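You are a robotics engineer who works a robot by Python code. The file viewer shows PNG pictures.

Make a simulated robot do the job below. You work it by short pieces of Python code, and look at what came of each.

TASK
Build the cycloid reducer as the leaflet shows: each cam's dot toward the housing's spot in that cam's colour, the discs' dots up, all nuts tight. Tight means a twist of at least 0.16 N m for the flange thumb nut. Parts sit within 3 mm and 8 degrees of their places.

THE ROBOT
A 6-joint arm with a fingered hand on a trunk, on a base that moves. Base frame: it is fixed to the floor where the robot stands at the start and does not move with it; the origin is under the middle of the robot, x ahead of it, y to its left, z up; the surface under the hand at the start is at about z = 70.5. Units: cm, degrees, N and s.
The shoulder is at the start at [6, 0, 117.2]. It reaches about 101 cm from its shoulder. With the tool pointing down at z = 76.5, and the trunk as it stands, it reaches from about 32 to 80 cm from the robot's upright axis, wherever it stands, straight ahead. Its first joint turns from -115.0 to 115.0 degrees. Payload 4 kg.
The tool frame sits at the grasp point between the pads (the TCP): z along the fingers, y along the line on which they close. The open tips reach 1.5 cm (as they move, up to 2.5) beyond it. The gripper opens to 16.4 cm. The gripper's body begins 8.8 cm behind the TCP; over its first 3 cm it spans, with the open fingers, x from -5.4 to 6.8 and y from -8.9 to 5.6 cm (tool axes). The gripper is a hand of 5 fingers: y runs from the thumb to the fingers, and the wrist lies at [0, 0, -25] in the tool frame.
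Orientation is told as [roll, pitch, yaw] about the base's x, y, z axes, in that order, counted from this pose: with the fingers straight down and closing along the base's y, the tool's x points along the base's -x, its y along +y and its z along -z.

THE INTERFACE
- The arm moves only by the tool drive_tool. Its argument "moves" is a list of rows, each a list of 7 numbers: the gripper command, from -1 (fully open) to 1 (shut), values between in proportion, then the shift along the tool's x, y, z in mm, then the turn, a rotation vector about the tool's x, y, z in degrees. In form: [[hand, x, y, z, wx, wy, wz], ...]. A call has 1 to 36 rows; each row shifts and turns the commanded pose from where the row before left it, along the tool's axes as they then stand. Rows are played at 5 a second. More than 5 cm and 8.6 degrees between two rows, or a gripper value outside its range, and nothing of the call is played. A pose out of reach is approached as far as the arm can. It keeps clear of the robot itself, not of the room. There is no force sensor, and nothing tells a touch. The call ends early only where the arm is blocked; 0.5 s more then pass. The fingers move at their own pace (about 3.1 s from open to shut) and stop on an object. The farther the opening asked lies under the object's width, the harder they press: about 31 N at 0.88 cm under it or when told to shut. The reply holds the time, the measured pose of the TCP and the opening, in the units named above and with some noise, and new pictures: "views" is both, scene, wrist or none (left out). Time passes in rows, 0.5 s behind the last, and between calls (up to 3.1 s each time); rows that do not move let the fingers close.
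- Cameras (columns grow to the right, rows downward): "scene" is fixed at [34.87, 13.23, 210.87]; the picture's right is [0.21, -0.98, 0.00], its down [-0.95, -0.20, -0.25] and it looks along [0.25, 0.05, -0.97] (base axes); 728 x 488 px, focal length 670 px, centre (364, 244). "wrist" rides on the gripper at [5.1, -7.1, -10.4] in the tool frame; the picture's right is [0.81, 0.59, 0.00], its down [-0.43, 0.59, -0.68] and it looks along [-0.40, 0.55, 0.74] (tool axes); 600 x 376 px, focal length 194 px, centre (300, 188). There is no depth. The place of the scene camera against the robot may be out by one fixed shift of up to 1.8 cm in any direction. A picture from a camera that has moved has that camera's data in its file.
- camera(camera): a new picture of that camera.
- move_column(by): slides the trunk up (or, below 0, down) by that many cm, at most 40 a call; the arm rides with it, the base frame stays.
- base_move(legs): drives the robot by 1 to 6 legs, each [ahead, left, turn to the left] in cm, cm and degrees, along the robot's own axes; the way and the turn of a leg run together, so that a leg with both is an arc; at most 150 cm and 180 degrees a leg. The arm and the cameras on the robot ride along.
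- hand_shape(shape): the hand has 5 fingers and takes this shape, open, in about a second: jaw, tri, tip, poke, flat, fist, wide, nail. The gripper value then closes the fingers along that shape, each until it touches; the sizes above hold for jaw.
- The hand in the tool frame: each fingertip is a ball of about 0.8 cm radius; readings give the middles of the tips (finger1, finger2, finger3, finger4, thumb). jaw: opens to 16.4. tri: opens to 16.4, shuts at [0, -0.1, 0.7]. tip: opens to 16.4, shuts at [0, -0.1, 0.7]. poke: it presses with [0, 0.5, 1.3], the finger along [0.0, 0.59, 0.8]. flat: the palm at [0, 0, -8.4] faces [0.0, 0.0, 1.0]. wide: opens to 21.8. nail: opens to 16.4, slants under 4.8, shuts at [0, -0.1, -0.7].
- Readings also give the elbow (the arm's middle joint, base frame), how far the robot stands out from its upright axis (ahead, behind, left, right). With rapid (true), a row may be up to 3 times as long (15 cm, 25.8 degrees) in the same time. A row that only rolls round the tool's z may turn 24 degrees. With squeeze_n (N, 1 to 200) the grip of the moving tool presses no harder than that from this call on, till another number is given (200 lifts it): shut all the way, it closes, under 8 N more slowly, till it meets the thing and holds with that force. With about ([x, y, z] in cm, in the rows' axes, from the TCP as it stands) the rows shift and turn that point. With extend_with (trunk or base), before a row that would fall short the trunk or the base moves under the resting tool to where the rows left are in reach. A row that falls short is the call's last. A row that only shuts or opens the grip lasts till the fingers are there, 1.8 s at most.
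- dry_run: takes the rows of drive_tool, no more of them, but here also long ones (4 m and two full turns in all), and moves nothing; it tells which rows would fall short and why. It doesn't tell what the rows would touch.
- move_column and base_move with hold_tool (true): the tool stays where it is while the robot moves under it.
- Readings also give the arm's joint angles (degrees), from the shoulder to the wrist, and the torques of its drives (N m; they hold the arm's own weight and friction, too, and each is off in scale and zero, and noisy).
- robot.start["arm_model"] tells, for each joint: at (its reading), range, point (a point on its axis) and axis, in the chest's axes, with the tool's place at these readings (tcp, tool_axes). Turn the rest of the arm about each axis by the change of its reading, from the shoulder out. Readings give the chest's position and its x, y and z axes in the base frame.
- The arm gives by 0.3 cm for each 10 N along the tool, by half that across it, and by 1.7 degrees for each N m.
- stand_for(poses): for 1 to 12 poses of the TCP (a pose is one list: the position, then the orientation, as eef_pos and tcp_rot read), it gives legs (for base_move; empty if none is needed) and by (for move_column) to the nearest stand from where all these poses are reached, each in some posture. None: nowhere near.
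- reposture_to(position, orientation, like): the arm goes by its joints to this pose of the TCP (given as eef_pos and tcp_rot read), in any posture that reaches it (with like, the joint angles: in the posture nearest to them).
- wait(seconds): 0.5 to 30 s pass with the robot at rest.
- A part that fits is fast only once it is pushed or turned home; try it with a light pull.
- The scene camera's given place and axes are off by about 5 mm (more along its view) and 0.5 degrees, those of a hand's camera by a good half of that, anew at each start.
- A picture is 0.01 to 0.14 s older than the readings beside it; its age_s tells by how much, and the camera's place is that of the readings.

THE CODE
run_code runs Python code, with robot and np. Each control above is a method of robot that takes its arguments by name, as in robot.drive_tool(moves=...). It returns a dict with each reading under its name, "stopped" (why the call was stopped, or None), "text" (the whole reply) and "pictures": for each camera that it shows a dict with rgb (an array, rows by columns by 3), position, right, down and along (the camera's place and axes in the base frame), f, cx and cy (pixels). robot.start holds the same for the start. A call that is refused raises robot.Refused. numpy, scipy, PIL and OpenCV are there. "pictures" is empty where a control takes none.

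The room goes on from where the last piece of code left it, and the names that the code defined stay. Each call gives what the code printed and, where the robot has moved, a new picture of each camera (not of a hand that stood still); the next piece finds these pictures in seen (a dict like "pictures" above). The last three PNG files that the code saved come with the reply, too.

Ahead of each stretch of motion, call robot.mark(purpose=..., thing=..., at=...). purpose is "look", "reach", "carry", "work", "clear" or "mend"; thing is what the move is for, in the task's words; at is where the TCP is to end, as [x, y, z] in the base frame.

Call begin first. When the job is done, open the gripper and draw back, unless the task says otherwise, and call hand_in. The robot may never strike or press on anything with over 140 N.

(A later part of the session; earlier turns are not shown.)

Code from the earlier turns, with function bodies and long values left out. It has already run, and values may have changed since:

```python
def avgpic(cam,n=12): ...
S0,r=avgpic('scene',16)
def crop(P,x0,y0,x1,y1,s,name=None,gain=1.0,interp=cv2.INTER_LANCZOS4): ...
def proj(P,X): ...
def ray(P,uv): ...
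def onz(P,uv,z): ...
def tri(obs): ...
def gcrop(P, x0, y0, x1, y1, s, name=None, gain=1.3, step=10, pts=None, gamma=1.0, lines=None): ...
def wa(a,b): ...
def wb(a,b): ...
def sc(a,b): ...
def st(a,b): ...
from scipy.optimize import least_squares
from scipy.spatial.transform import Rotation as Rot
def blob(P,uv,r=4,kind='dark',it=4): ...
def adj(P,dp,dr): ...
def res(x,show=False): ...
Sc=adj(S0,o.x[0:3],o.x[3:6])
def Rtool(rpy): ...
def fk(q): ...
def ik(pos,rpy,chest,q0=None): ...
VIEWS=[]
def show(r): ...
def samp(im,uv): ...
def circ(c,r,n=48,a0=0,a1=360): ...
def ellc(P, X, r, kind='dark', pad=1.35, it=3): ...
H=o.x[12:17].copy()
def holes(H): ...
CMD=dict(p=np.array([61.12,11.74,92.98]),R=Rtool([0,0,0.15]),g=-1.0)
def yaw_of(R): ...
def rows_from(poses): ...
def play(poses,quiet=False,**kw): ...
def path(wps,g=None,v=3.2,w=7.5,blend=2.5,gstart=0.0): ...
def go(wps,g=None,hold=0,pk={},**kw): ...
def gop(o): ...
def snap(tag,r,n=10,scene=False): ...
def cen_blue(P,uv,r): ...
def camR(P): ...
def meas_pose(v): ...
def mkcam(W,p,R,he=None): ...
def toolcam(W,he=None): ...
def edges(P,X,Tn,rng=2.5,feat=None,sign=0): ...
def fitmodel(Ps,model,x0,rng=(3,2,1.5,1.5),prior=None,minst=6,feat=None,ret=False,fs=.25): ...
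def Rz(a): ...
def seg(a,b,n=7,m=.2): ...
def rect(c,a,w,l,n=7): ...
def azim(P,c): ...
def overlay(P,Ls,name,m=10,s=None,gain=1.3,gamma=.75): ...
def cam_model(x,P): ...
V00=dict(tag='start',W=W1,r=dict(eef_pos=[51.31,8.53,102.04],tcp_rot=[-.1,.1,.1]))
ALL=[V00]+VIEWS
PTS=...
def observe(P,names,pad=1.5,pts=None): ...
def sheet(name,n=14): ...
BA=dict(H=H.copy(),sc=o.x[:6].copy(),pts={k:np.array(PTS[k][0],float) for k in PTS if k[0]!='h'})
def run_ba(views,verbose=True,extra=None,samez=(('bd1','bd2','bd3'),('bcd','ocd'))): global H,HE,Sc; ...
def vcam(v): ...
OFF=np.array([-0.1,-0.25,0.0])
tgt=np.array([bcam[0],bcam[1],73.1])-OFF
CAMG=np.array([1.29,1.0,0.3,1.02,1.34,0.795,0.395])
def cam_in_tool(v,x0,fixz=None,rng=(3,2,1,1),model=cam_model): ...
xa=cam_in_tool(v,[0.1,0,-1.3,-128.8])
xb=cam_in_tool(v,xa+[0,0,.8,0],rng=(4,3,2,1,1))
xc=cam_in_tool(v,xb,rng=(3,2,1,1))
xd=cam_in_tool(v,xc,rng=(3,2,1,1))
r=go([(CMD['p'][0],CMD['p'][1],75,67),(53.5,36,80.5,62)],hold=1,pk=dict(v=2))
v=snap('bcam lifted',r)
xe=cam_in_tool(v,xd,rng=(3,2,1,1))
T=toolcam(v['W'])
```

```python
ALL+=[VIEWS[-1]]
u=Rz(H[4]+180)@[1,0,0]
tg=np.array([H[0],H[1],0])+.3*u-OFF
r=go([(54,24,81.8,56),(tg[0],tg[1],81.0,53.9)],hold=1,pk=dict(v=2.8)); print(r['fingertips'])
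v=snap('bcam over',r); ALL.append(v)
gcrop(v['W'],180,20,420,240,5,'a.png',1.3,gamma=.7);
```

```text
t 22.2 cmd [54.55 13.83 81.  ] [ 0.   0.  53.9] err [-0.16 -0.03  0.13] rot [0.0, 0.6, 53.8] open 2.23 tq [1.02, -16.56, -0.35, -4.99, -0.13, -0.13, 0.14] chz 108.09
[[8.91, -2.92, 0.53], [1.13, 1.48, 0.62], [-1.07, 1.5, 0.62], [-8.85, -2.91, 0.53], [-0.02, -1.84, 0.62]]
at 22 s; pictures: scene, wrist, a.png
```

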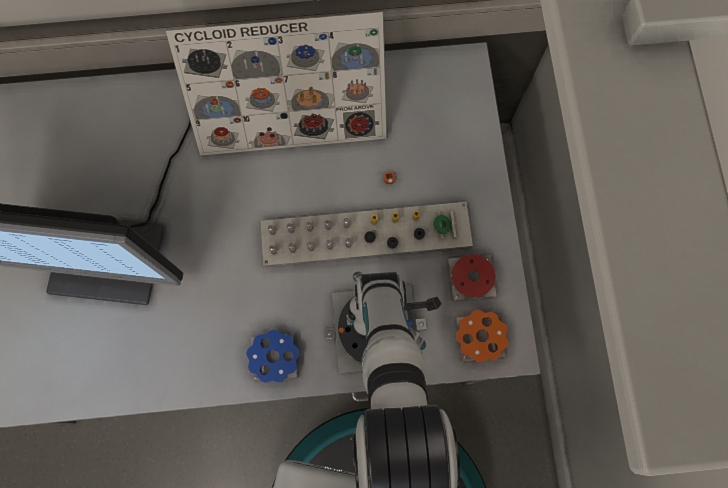

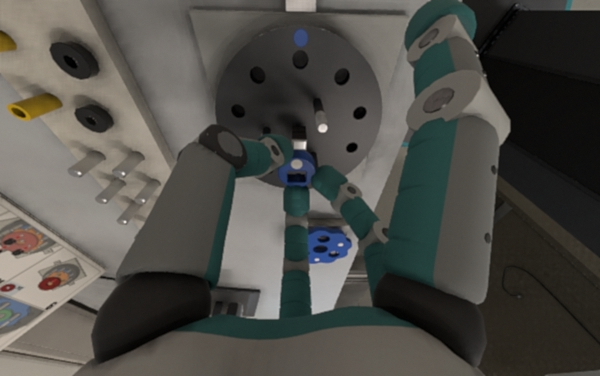

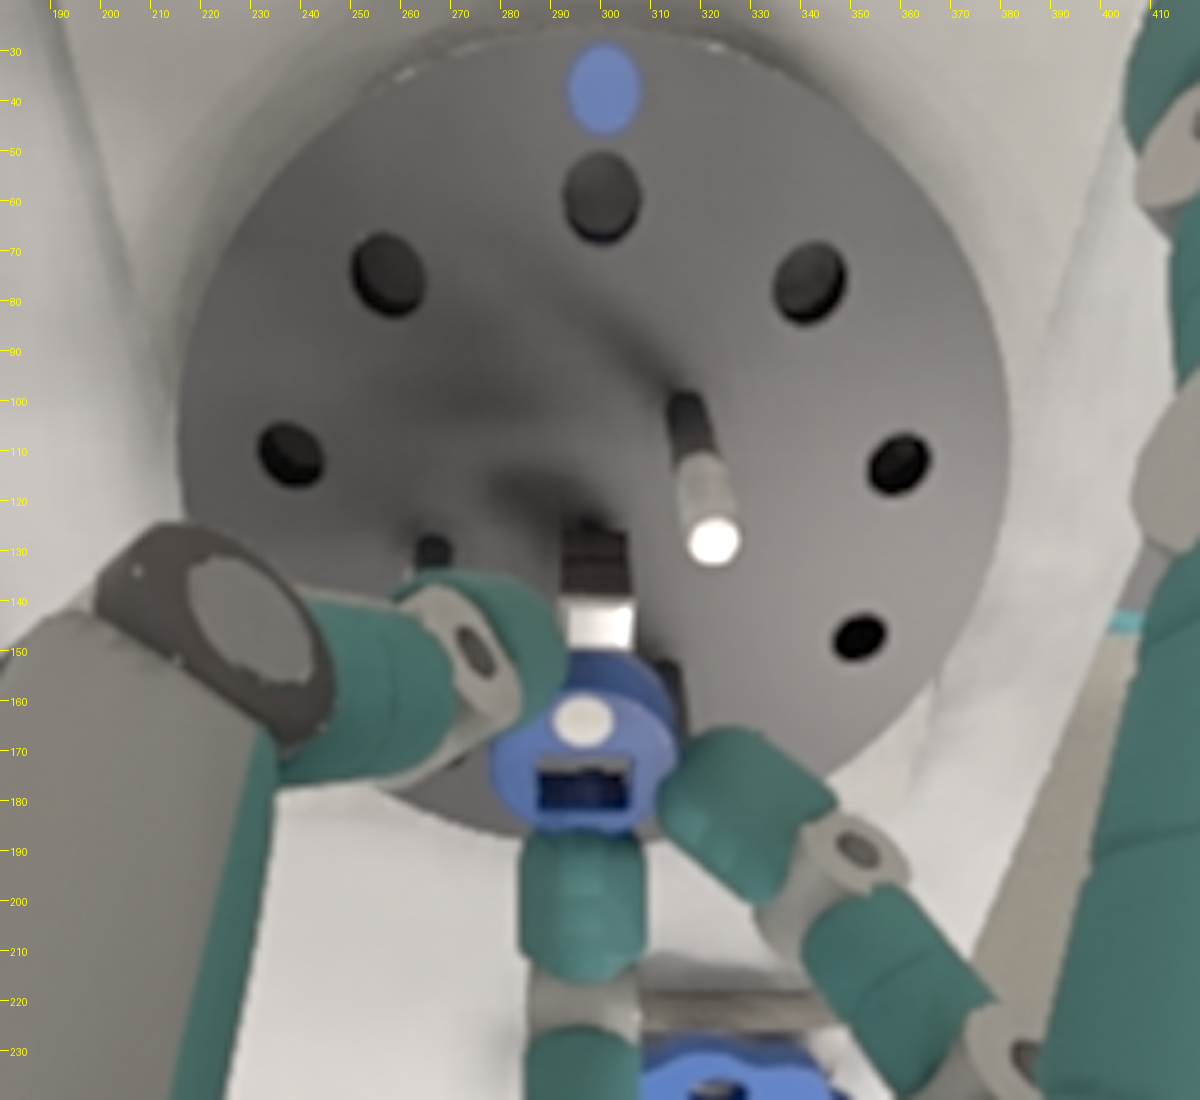

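```python
def sync():
    for k in BA['pts']:
        if k in PTS: PTS[k]=(BA['pts'][k],)+PTS[k][1:]
    for i,X in enumerate(holes(H)): PTS['h%d'%i]=(X,.57,'dark')
sync()
byt={v['tag']:v for v in VIEWS}
byt['bcam over']['obs']=observe(vcam(byt['bcam over']),'bspot h3 h4 h5 h6 h7 h8'.split(),pad=1.35)
byt['bcam lifted']['obs']=observe(vcam(byt['bcam lifted']),'bd1 bd2'.split())
byt['bcam low']['obs']=observe(vcam(byt['bcam low']),'bcd'.split(),pad=1.3)
sheet('a.png')
T=toolcam(v['W']); INH=[(proj(T,xe[:3]),np.array([0,0,-.42]),np.linalg.norm(T['position']-xe[:3]))]
def extra(he,Hh,pts):
    T=toolcam(V00['W'],he); r=[]
    for uv,X,dist in INH:
        Y=T['position']+ray(T,uv)*np.linalg.norm(T['position']-X); r+=list((Y-X)/np.array([.04,.04,.08]))
    # the same point's size ties depth to the housing's scale
    return r
run_ba(ALL,extra=extra); sync()
def stud_pos(H,Rs): 
    a=np.radians(H[4]-90+120*np.arange(3)); return np.stack([H[0]+Rs*np.cos(a),H[1]+Rs*np.sin(a),H[2]+0*a],1)
def top_model(x,P):
    Rs,hs,rs,hq,w,l=x; L=[circ(stud_pos(H,Rs)[i]+[0,0,hs],rs,14) for i in P['studs']]
    q=rect([H[0],H[1],H[2]+hq],H[4],w,l)
    return L+[q[i] for i in P['sides']]
Ps=[dict(vcam(byt['bcam over']),studs=[2],sides=[1,2,3]),dict(vcam(byt['after column']),studs=[1,2],sides=[0,1,2,3]),dict(vcam(byt['after base']),studs=[1,2],sides=[0,1,2,3]),dict(Sc,studs=[0,1,2],sides=[0,1,2,3])]
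TOP=fitmodel(Ps,top_model,[3.2,4.7,.4,2.6,1,1.3],rng=(3,2,1.5,1.5))
overlay(Ps[0],top_model(TOP,Ps[0]),'b.png',m=25);overlay(Ps[1],top_model(TOP,Ps[1]),'c.png',m=15);
```

```text
scene rms 0.058
start rms 0.06 d [-0.01  0.02 -0.03 -0.    0.01  0.  ] vs cmd 
after base rms 0.07 d [ 0.03 -0.03 -0.02 -0.02 -0.01 -0.01] vs cmd 
after column rms 0.06 d [ 0.01 -0.12  0.07 -0.03  0.02 -0.02] vs cmd 
to bcam 1 rms 0.03 d [-0.01  0.07 -0.03  0.01 -0.01  0.02] vs cmd [-0.08 -0.23  0.12]
bcam hover rms 0.02 d [-0.04 -0.01  0.06  0.    0.01  0.03] vs cmd [-0.16 -0.25  0.02]
bcam low rms 0.0 d [ 0.03  0.01 -0.    0.   -0.    0.  ] vs cmd [-0.22 -0.24  0.08]
bcam lifted rms 0.0 d [ 0.01 -0.   -0.01 -0.   -0.    0.  ] vs cmd [-0.04 -0.19  0.13]
bcam over rms 0.09 d [-0.01  0.04 -0.02  0.02  0.03 -0.01] vs cmd [-0.07 -0.1   0.1 ]
HE [-0.06  0.37  0.23 -0.02  0.11 -0.43] sd [0.08 0.07 0.13 0.1  0.12 0.17]
scene [ 0.12 -0.16  0.41 -0.2  -0.19 -0.48]
H [54.219, 13.907, 73.695, 5.791, 107.18] sd [0.06 0.08 0.15 0.01 0.17]
ospot [52.1  20.74 73.68] [0.05 0.08 0.15]
bspot [56.32  7.09 73.68] [0.07 0.09 0.17]
bd1 [47.44 32.18 73.91] [0.06 0.08 0.15]
bd2 [43.3  36.77 73.91] [0.07 0.08 0.15]
bd3 [41.4  30.9  73.91] [0.07 0.07 0.15]
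bcd [52.73 45.09 71.75] [0.08 0.11 0.19]
ocd [86.88 17.14 71.75] [0.12 0.16 0.19]
od1 [58.91 -4.99 73.91] [0.12 0.11 0.31]
fit [3.094, 5.093, 0.323, 2.655, 0.917, 1.23] n 207 med 0.15 inl 0.93
at 22 s; pictures: a.png, b.png, c.png
```

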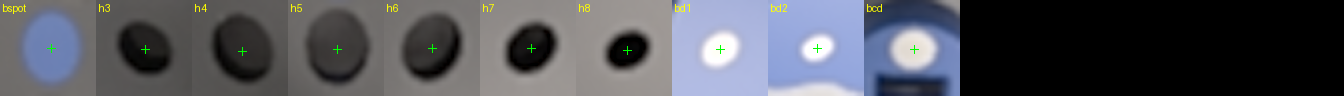

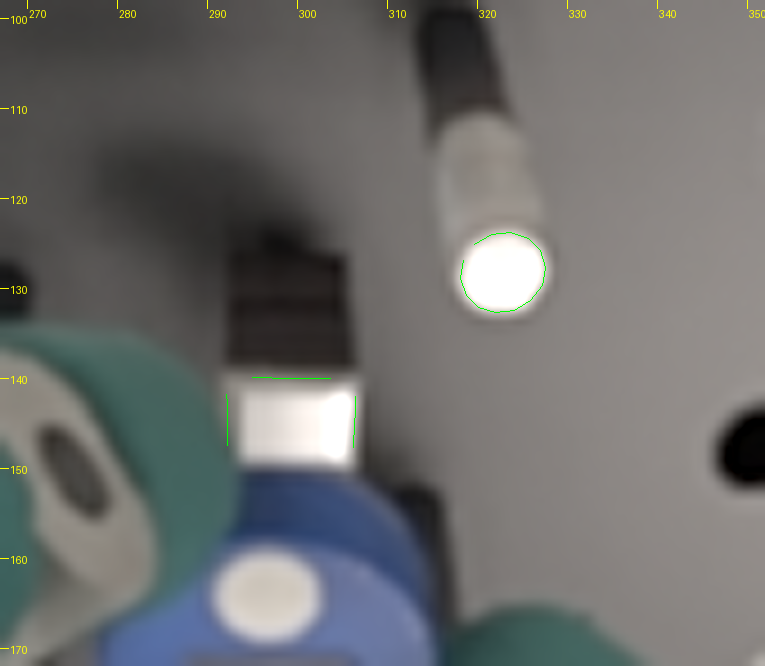

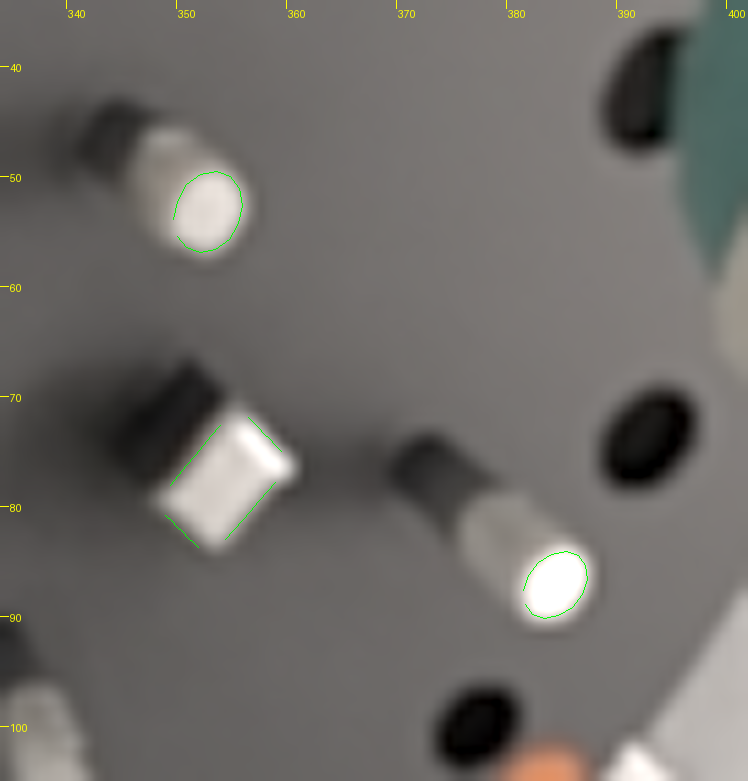

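```python
RH=0.58
def localize(v,feats=None,name=None,rh=None,verbose=True,sp=.07,sr=.08,x0=None,minst=3):
    """tool pose from round features of the housing (edge fit), with the readings as prior"""
    p0,R0=meas_pose(v); x=np.zeros(7) if x0 is None else np.r_[x0,0]
    if feats is None: feats=[(X,RH) for X in holes(H)]+[(BA['pts']['ospot'],RSP),(BA['pts']['bspot'],RSP)]
    n=20; a=np.linspace(0,2*np.pi,n,endpoint=False); U=np.stack([np.cos(a),np.sin(a),0*a],1); Tn=np.tile(np.stack([-U[:,1],U[:,0],0*a],1),(len(feats),1))
    Cc=np.repeat([f[0] for f in feats],n,0); rr=np.repeat([f[1] for f in feats],n)[:,None]; UU=np.tile(U,(len(feats),1))
    cam=lambda x: mkcam(v['W'],p0+x[:3],Rot.from_rotvec(np.radians(x[3:6])).as_matrix()@R0)
    use=np.ones(len(feats),bool)
    for it,rg in enumerate((3.5,2.5,1.5,1.2,1.2)):
        X=Cc+UU*(rr+x[6]); u,nn,s=edges(cam(x),X,Tn,rg)
        ok=(s>minst)&(u[:,0]>2)&(u[:,1]>2)&(u[:,0]<598)&(u[:,1]<374)&np.repeat(use,n)
        def f(x): return np.r_[(((proj(cam(x),Cc+UU*(rr+x[6]))-u)*nn).sum(1)/.3)[ok]]
        def ff(x):
            e=f(x); return np.r_[np.sign(e)*np.sqrt(np.log1p(e*e)),x[:3]/sp,x[3:6]/sr,x[6]/.03]
        x=least_squares(ff,x).x
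        e=np.abs(((proj(cam(x),Cc+UU*(rr+x[6]))-u)*nn).sum(1)); inl=((e<.6)&ok).reshape(-1,n).mean(1)
        if it>=1: use=inl>.55
    v['pose']=(p0+x[:3],Rot.from_rotvec(np.radians(x[3:6])).as_matrix()@R0)
    if verbose: print('loc',v['tag'],'d',x,'used',np.nonzero(use)[0],'pos',v['pose'][0],'rot',yaw_of(v['pose'][1]),'off',v['pose'][0]-v['cp'])
    if name: overlay(cam(x),[circ(f[0],f[1],20) for f,k in zip(feats,use) if k],name)
    return v['pose']
RSP=.5
v=byt['bcam low']; P=vcam(v); z=BA['pts']['bcd'][2]
x=fitmodel(P,cam_model,np.r_[onz(P,(298.7,163.3),z),-61.7,CAMG],rng=(2,1,1),prior=lambda x:[(x[2]-z)*50]); CAMG=x[4:].copy()
v=byt['bcam over']; p,R=localize(v,name='a.png')
def cam_model_held(x,P):
    L=cam_model(x,P); c=x[:3]; R_=x[4]
    return [circ(c,R_,6,5,25),circ(c,R_,6,85,100),circ(c,R_,8,160,215),circ(c-[0,0,x[5]],R_,8,178,225)]+L[2:]
xe=cam_in_tool(v,[0,0,-.4,-126.8],model=cam_model_held); T=toolcam(v['W']); overlay(T,cam_model_held(np.r_[xe,CAMG],T),'b.png')
xf=cam_in_tool(v,[0,0,-.4,-126.8],fixz=-.42,model=cam_model_held)
F=np.diag([-1.,1,-1])
def t2w(pose,X): return pose[0]+(pose[1]@F)@np.asarray(X)
hole_t=xf[:3]-CAMG[2]*(Rz(xf[3])@[1,0,0])-[0,0,1.0]
print('hole bottom',t2w((p,R),hole_t),'shaft',H[:2],H[2]+TOP[3],'dir',xf[3]+yaw_of(R)[2],H[4]-180)
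```

```text
fit [52.374, 45.778, 71.751, -61.682, 1.276, 0.979, 0.288, 1.012, 1.328, 0.786, 0.39] n 81 med 0.08 inl 0.98
loc bcam over d [-0.02  0.05 -0.01  0.    0.03  0.03  0.01] used [ 3  4  5  6  7  8 11] pos [54.47 13.75 81.11] rot [ 0.02  0.63 53.87] off [-0.08 -0.08  0.11]
fit [-0.037, -0.093, -0.282, -126.132] n 60 med 0.09 inl 0.92
fit [0.026, -0.007, -0.418, -125.984] n 58 med 0.16 inl 0.93
hole bottom [54.39 14.03 79.69] shaft [54.22 13.91] 76.3499886766038 dir -72.11699099148498 -72.81957741435035
at 22 s; pictures: a.png, b.png
```

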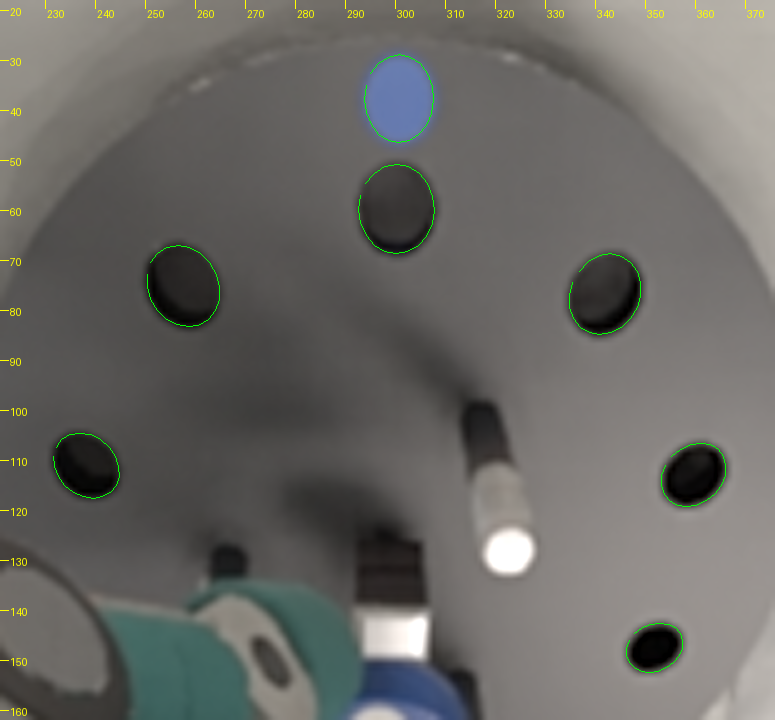

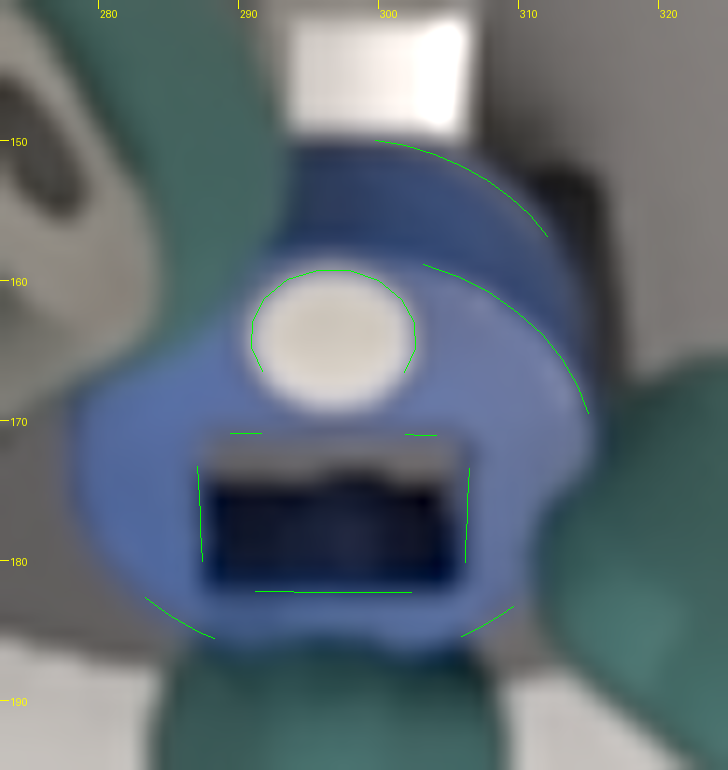

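```python
def rel(dx,dy,dz,dyaw=0): return (CMD['p'][0]+dx,CMD['p'][1]+dy,CMD['p'][2]+dz,CMD['yaw']+dyaw)
TILT=[0,-.4]
r=go([rel(-.15,-.09,-1,-.7),rel(-.15,-.09,-3.0,-.7)],hold=1,pk=dict(v=1.0,blend=.5)); print(r['fingertips'])
def check_cam(tag,r,tdir,z=-.37,name='a.png',x0=None):
    global xf
    v=snap(tag,r); pose=localize(v)
    xf=cam_in_tool(v,xf if x0 is None else x0,fixz=z,model=cam_model_held)
    hole_t=xf[:3]-CAMG[2]*(Rz(xf[3])@[1,0,0])-[0,0,1.0]; hb=t2w(pose,hole_t)
    print('hole bottom - shaft top',hb-[H[0],H[1],H[2]+TOP[3]],'dyaw',(xf[3]+yaw_of(pose[1])[2]-tdir+180)%360-180)
    gcrop(v['W'],255,115,345,205,10,name,1.3,gamma=.7)
    return v
v=check_cam('bcam above shaft',r,H[4]-180)
```

```text
t 23.7 cmd [54.4  13.74 78.  ] [-0.32 -0.24 53.2 ] err [-0.11 -0.14  0.24] rot [-0.6, 0.0, 53.3] open 2.26 tq [1.7, -18.24, -0.36, -4.78, -0.03, -0.1, 0.07] chz 108.09
[[8.91, -2.92, 0.53], [1.13, 1.48, 0.62], [-1.07, 1.5, 0.62], [-8.85, -2.91, 0.53], [-0.02, -1.84, 0.62]]
loc bcam above shaft d [-0.03 -0.   -0.05  0.    0.02  0.05  0.01] used [ 1  3  4  5  6  7  8 11] pos [54.37 13.56 78.23] rot [-0.61  0.04 53.35] off [-0.03 -0.19  0.23]
fit [0.004, -0.049, -0.369, -126.137] n 65 med 0.09 inl 0.98
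hole bottom - shaft top [ 0.11 -0.11  0.51] dyaw 0.03755754862049798
at 24 s; pictures: scene, wrist, a.png
```

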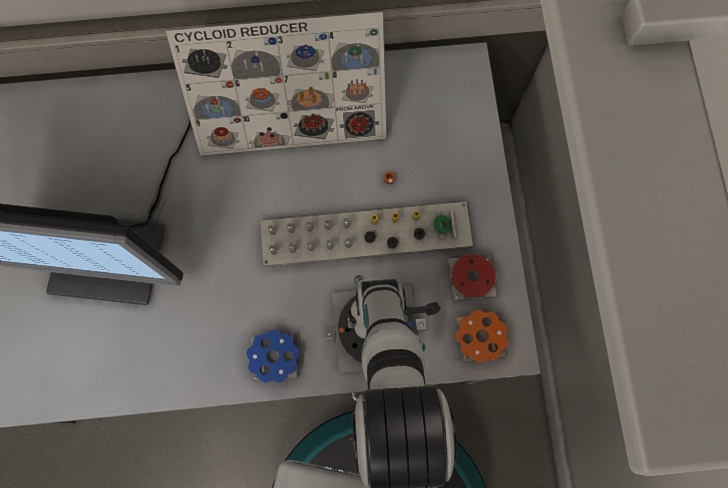

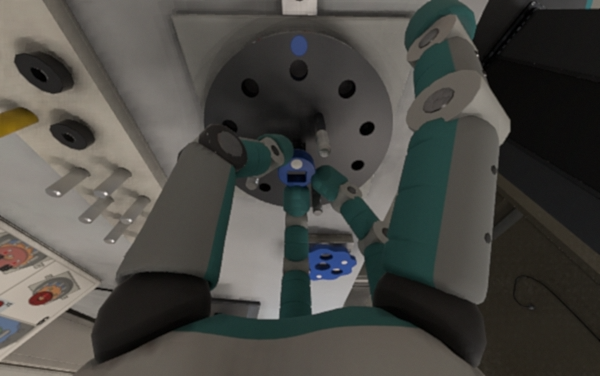

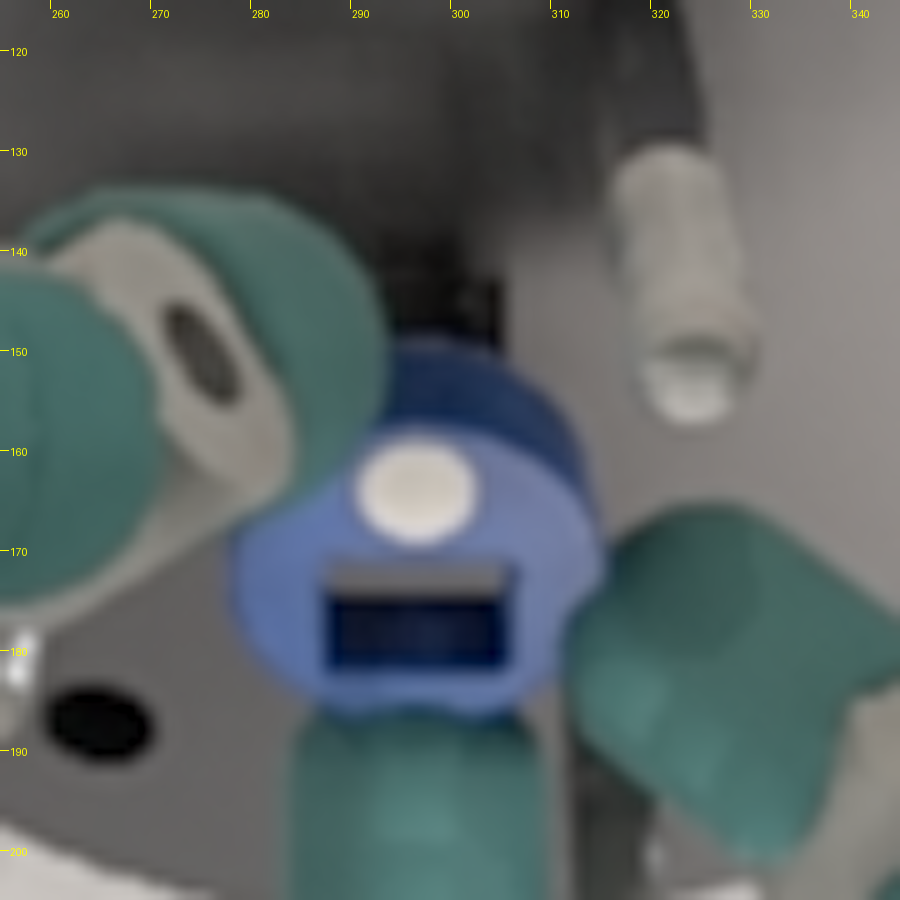

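```python
TILT=[0,-.2]
r=go([rel(-.11,.13,-.4)],hold=1,pk=dict(v=.5))
v=check_cam('bcam at shaft',r,H[4]-180)
```

```text
t 24.7 cmd [54.29 13.87 77.6 ] [-0.16 -0.12 53.2 ] err [-0.08 -0.18  0.14] rot [0.1, 0.0, 53.4] open 2.3 tq [1.42, -17.5, -0.03, -4.91, 0.01, -0.11, 0.1] chz 108.09
loc bcam at shaft d [-0.    0.01  0.03 -0.01  0.03  0.01  0.02] used [ 1  4  5  6  7  8 11] pos [54.21 13.64 77.81] rot [ 0.16  0.1  53.36] off [-0.07 -0.24  0.21]
fit [-0.006, -0.05, -0.369, -125.625] n 65 med 0.15 inl 0.82
hole bottom - shaft top [-0.06 -0.03  0.1 ] dyaw 0.5536844136088632
at 25 s; pictures: scene, wrist, a.png
```

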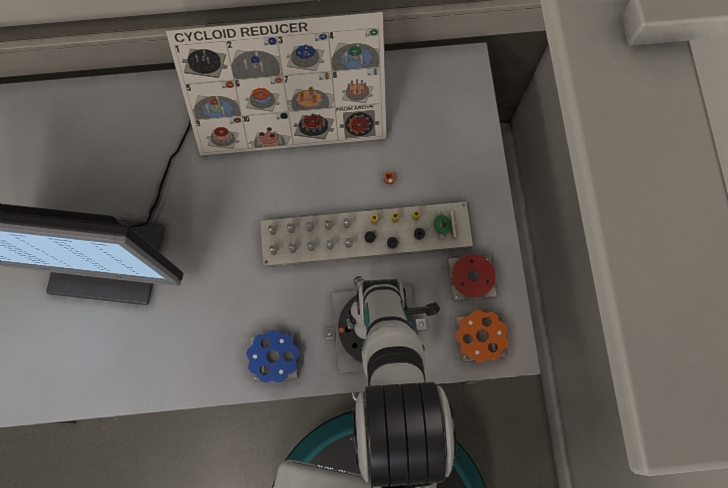

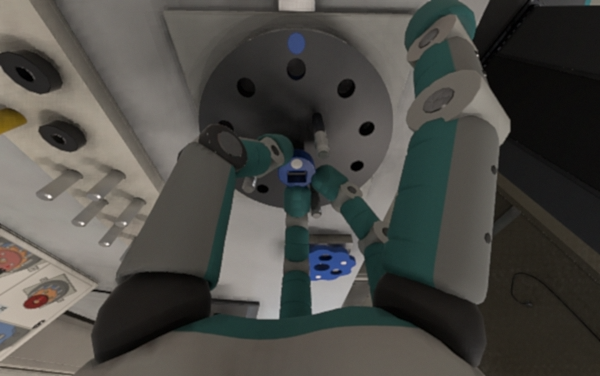

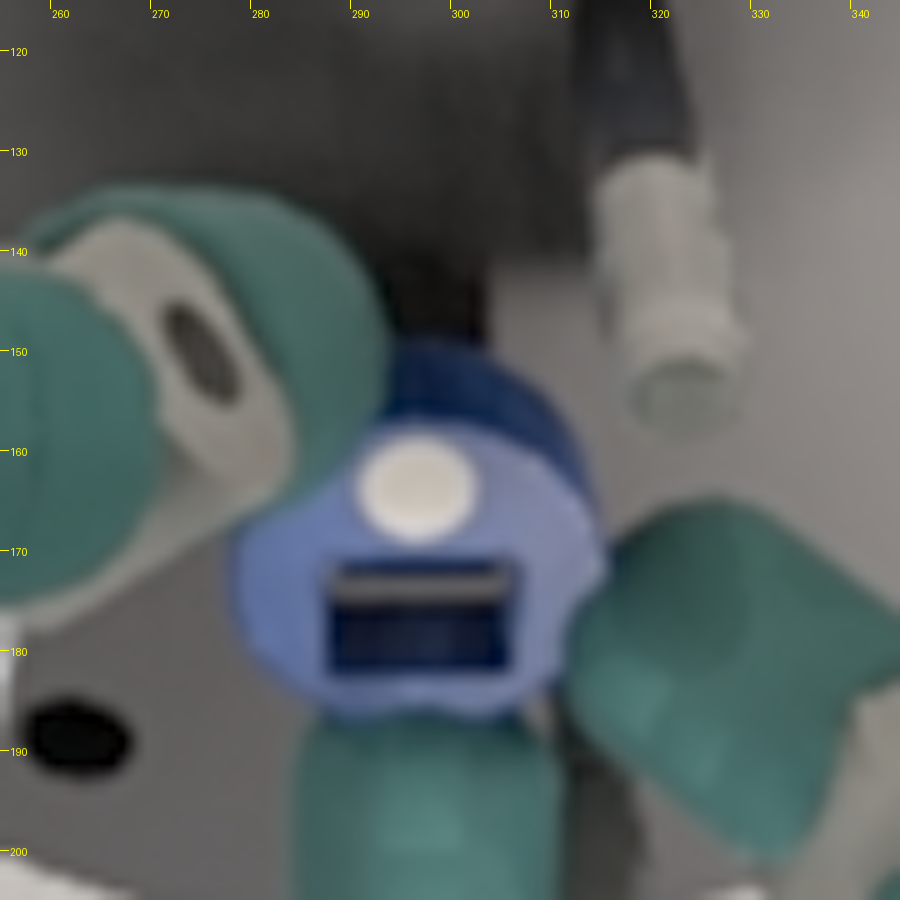

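```python
r=go([rel(.04,.02,-.6,-.3)],hold=1,pk=dict(v=.3))
print(r['fingertips'])
v=check_cam('bcam entering',r,H[4]-180)
```

```text
t 26.0 cmd [54.33 13.89 77.  ] [-0.16 -0.12 52.9 ] err [-0.2  -0.27  0.19] rot [0.0, 0.0, 52.9] open 2.26 tq [1.81, -17.32, -0.17, -4.11, 0.02, -0.11, 0.04] chz 108.09
[[8.91, -2.92, 0.53], [1.1, 1.53, 0.66], [-1.07, 1.5, 0.62], [-8.85, -2.91, 0.53], [-0.02, -1.84, 0.62]]
loc bcam entering d [ 0.06  0.01 -0.04  0.01  0.01  0.05  0.01] used [ 1  4  5  6  7  8 11] pos [54.22 13.66 77.11] rot [-0.04  0.06 52.95] off [-0.11 -0.23  0.11]
fit [0.002, -0.057, -0.369, -125.944] n 60 med 0.21 inl 0.88
hole bottom - shaft top [-0.04 -0.   -0.61] dyaw -0.1696033335992979
at 26 s; pictures: scene, wrist, a.png
```

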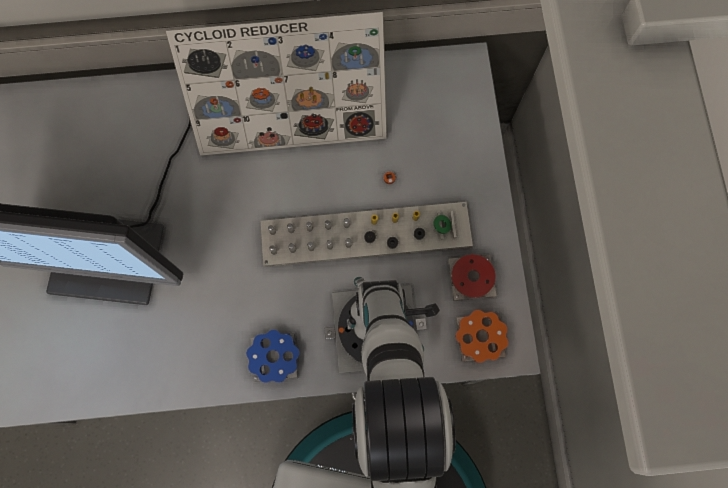

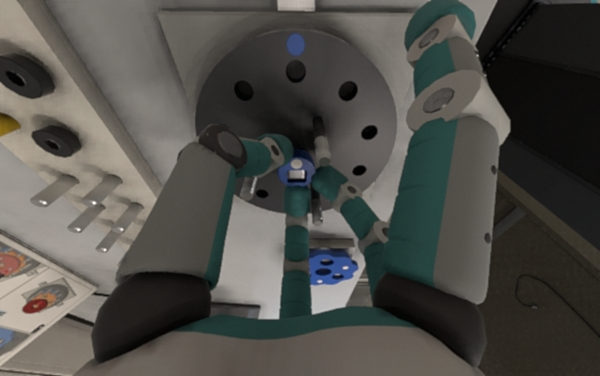

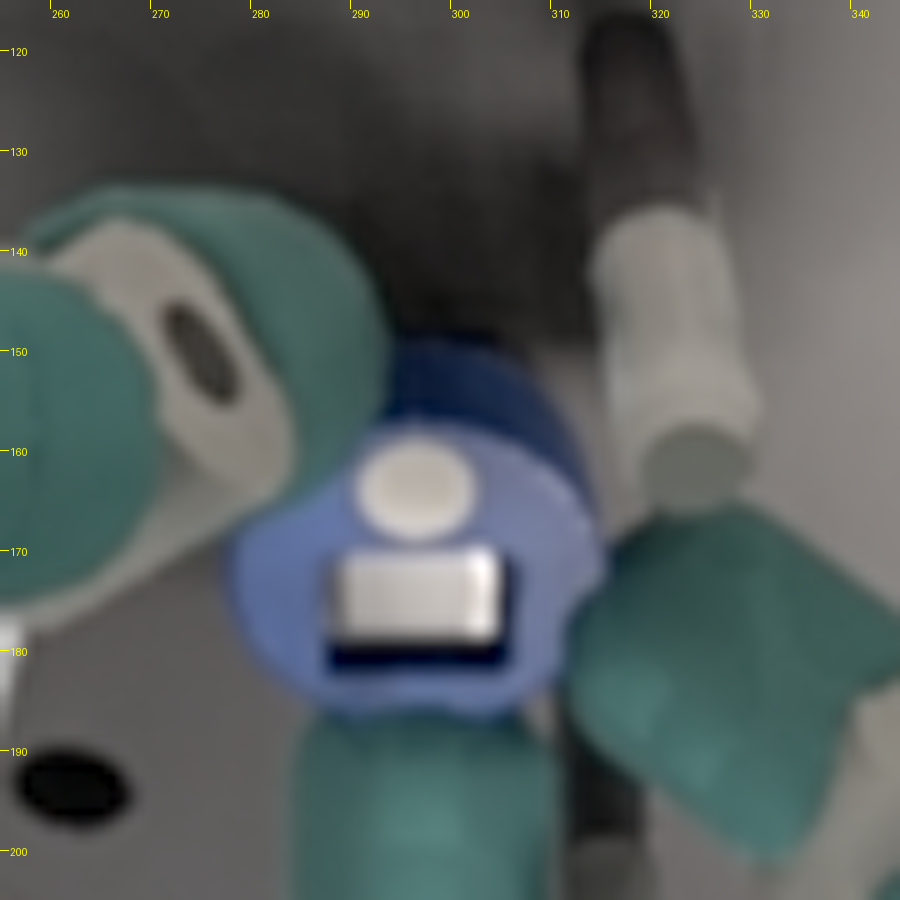

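```python
r=go([rel(0.02,0,-2.15)],hold=1,pk=dict(v=.6))
print(r['fingertips'])
v=check_cam('bcam seated',r,H[4]-180)
```

```text
t 27.5 cmd [54.35 13.89 74.85] [-0.16 -0.12 52.9 ] err [-0.11 -0.25  0.19] rot [-0.1, 0.1, 52.9] open 2.26 tq [-0.09, -16.61, 0.1, -4.72, 0.17, -0.29, 0.12] chz 108.1
[[8.91, -2.92, 0.53], [1.05, 1.4, 0.54], [-1.07, 1.5, 0.62], [-8.85, -2.91, 0.53], [0.0, -1.86, 0.62]]
loc bcam seated d [-0.03  0.14 -0.01  0.    0.02  0.06  0.02] used [ 1  4  5  6  7  8 11] pos [54.21 13.74 75.04] rot [-0.1   0.11 52.97] off [-0.14 -0.15  0.19]
fit [-0.051, -0.08, -0.37, -122.345] n 47 med 0.17 inl 0.91
hole bottom - shaft top [-0.08  0.01 -2.68] dyaw 3.447487717194406
at 28 s; pictures: scene, wrist, a.png
```

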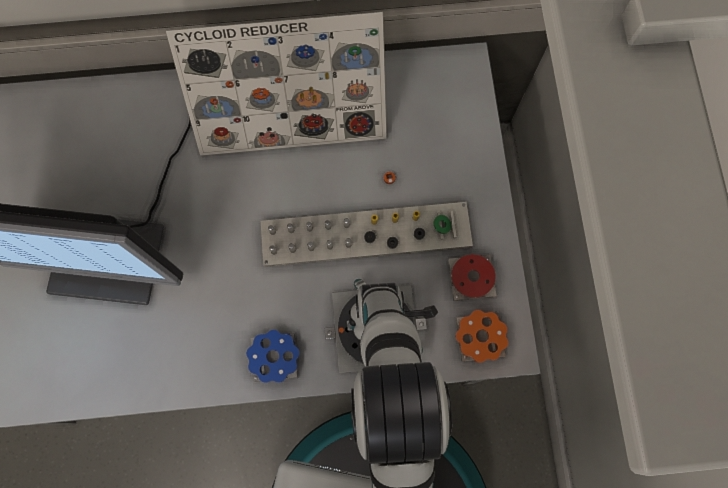

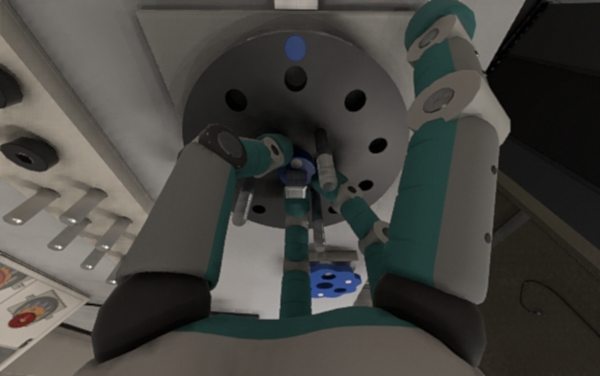

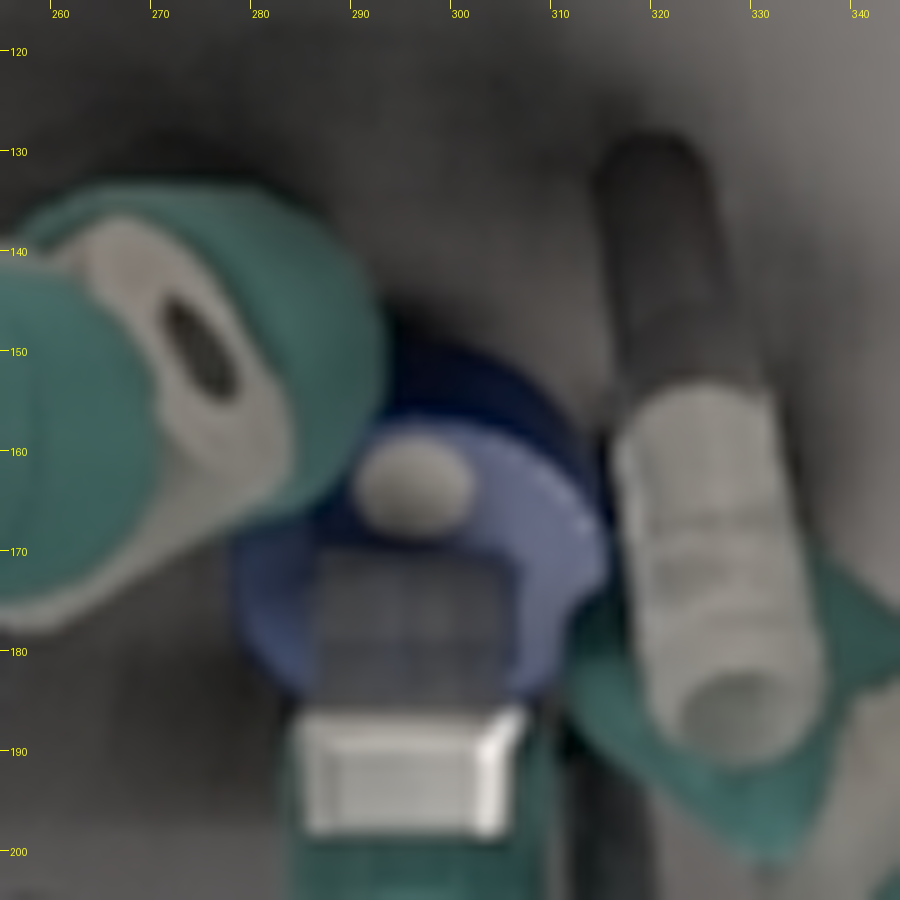

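```python
robot.mark(purpose='work',thing='blue cam (press home)',at=[54.2,13.7,75.0])
r=go([rel(0.0,0,-.25)],hold=1,pk=dict(v=.6))
print(r['fingertips'])
v=check_cam('bcam pressed',r,H[4]-180)
# blue disc: outline from the views so far
def disc_outline(c,a,n=108,e=.3,Rr=5.8,rp=.55):
    t=np.linspace(0,2*np.pi,n,endpoint=False); N=10
    x=Rr*np.cos(t)+e*np.cos(N*t); y=Rr*np.sin(t)+e*np.sin(N*t); dx=-Rr*np.sin(t)-e*N*np.sin(N*t); dy=Rr*np.cos(t)+e*N*np.cos(N*t); L=np.hypot(dx,dy)
    return np.array(c)+np.stack([x-rp*dy/L,y+rp*dx/L,0*t],1)@Rz(a).T   # a: direction of a lobe tip
def disc_model(x,P):
    cx,cy,cz,a,da,rp,e,Rh,rh,rc,Rd,rd=x; c=np.array([cx,cy,cz])   # a: direction of a hole
    L=[disc_outline(c,a+da,e=e,rp=rp),circ(c,rc,24)]
    for k in range(3): L+=[circ(c+Rz(a+120*k)@[Rh,0,0],rh,20),circ(c+Rz(a+60+120*k)@[Rd,0,0],rd,12)]
    return L
D3=np.array([BA['pts'][k] for k in('bd1','bd2','bd3')]); c=D3.mean(0); a=np.degrees(np.arctan2(*(D3[0]-c)[[1,0]]))-60
Sb=adj(S0,BA['sc'][:3],BA['sc'][3:]); print(c,a)
bdisc=fitmodel([Sb,vcam(V00),vcam(byt['to bcam 1'])],disc_model,[*c,a,10,.55,.3,3.1,1.0,1.35,3.6,.45],rng=(3,2,1.5,1),prior=lambda x:[(x[2]-c[2])*50],minst=10)
overlay(Sb,disc_model(bdisc,Sb),'b.png'); P=vcam(byt['bcam lifted']); overlay(P,disc_model(bdisc,P),'c.png');
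```

```text
t 28.2 cmd [54.35 13.89 74.6 ] [-0.16 -0.12 52.9 ] err [-0.1  -0.26  0.42] rot [-0.1, 0.1, 53.0] open 2.26 tq [1.14, -15.55, -0.17, -3.09, 0.19, -0.34, 0.01] chz 108.11
[[8.91, -2.92, 0.53], [1.05, 1.4, 0.54], [-1.07, 1.5, 0.62], [-8.85, -2.91, 0.53], [-0.04, -1.76, 0.62]]
loc bcam pressed d [-0.02  0.14 -0.01  0.03  0.01  0.05  0.02] used [ 1  4  5  6  7  8 11] pos [54.22 13.72 75.02] rot [-0.11  0.08 53.03] off [-0.13 -0.17  0.42]
fit [-0.03, -0.047, -0.37, -122.491] n 51 med 0.2 inl 0.86
hole bottom - shaft top [-0.08  0.03 -2.7 ] dyaw 3.3615323196319764
[44.05 33.28 73.91] -77.94211526010133
fit [44.067, 33.261, 73.881, -77.819, 10.078, 0.666, 0.279, 3.104, 0.989, 1.283, 3.563, 0.42] n 612 med 0.14 inl 0.97
at 28 s; pictures: scene, wrist, a.png, b.png, c.png
```

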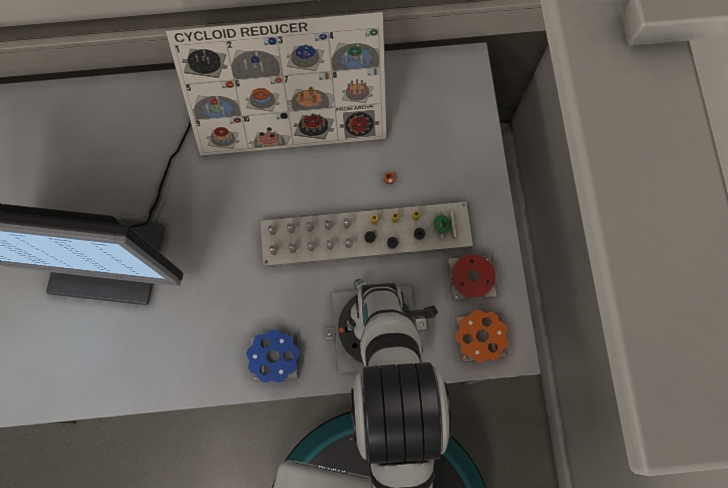

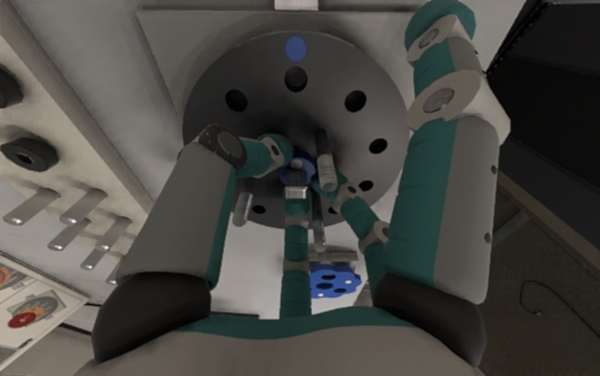

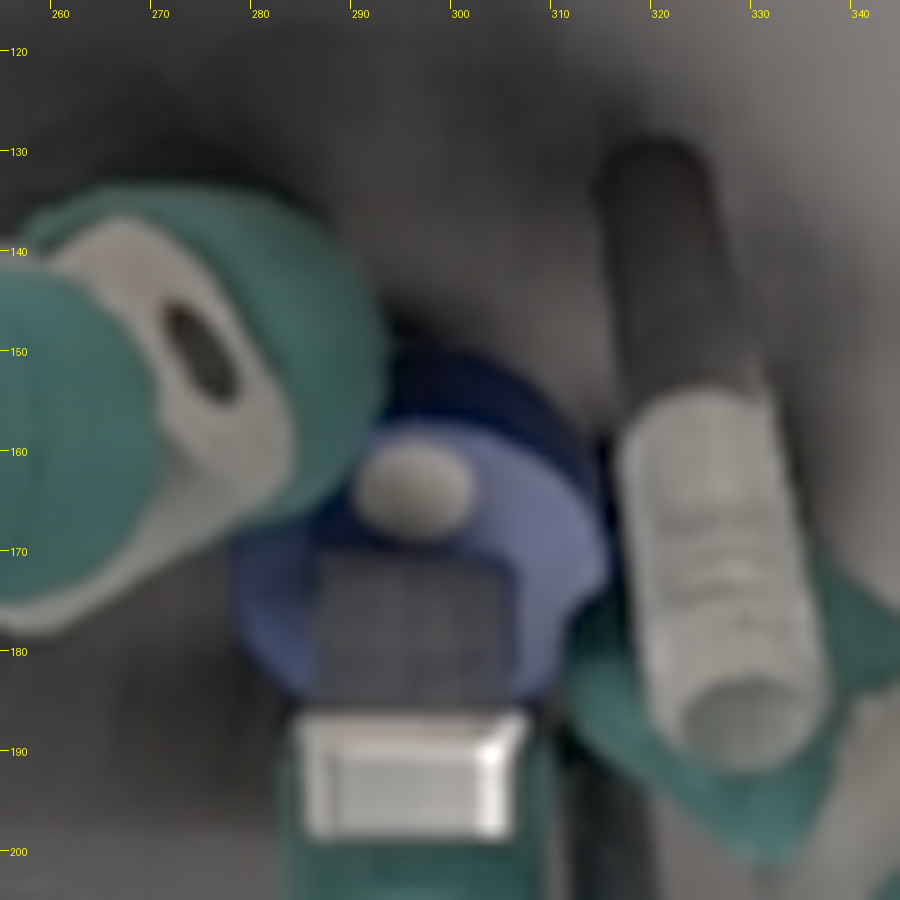

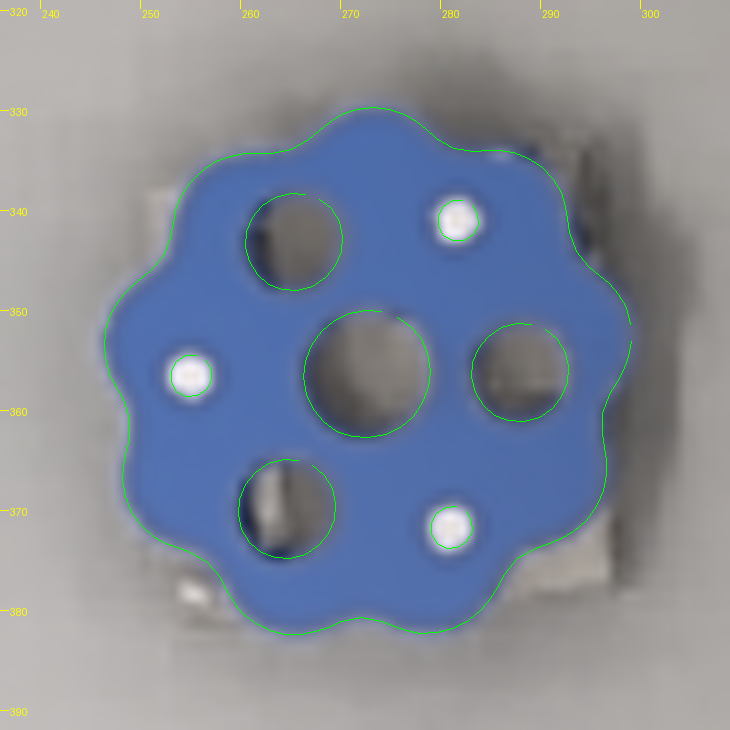

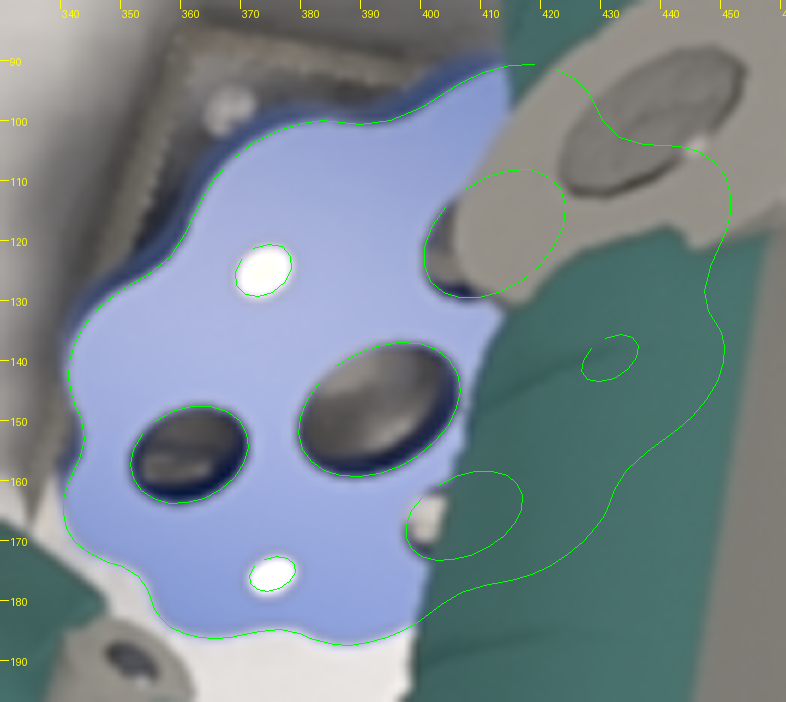

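```python
robot.mark(purpose='clear',thing='blue cam',at=[54.2,13.7,81])
r=go([rel(0,0,.4)],g=gop(3.3),hold=1,pk=dict(v=.6),quiet=True); print(r['fingertips'])
robot.mark(purpose='reach',thing='blue disc',at=[44.1,33.3,74.3])
ps,y=path([rel(0,0,1.2,-3),rel(0,0,6.8,-3),(bdisc[0]+.1,bdisc[1]+.2,81,62.2),(bdisc[0]+.1,bdisc[1]+.2,78.2,62.2)],v=2.6,blend=1.5)
ps=[(p,R,(gop(13.0) if (p[2]>80.6 or p[1]>16) else gop(3.3))) for p,R,g in ps]
r=play(ps+[ps[-1]]); CMD['yaw']=y; print(r['fingertips'])
v=snap('bdisc hover',r,scene=True)
gcrop(v['S'],330,285,430,370,8,'b.png',1.4,gamma=.8)
P=vcam(v); overlay(P,disc_model(bdisc,P),'a.png',m=30);
```

```text
[[9.81, -3.24, 0.04], [1.1, 1.58, 0.56], [-1.13, 1.63, 0.52], [-9.76, -3.17, 0.11], [0.0, -2.02, 0.54]]
t 33.7 cmd [44.17 33.46 78.2 ] [-0.18 -0.09 62.2 ] err [-0.3  -0.07  0.08] rot [-0.2, 0.2, 62.2] open 12.79 tq [2.27, -17.97, -0.35, -4.88, 0.05, -0.11, 0.07] chz 108.18
[[11.12, -3.7, -1.15], [4.26, 5.86, 0.7], [-4.33, 5.95, 0.72], [-11.27, -3.59, -0.96], [-0.05, -7.28, 0.76]]
at 34 s; pictures: scene, wrist, b.png, a.png
```

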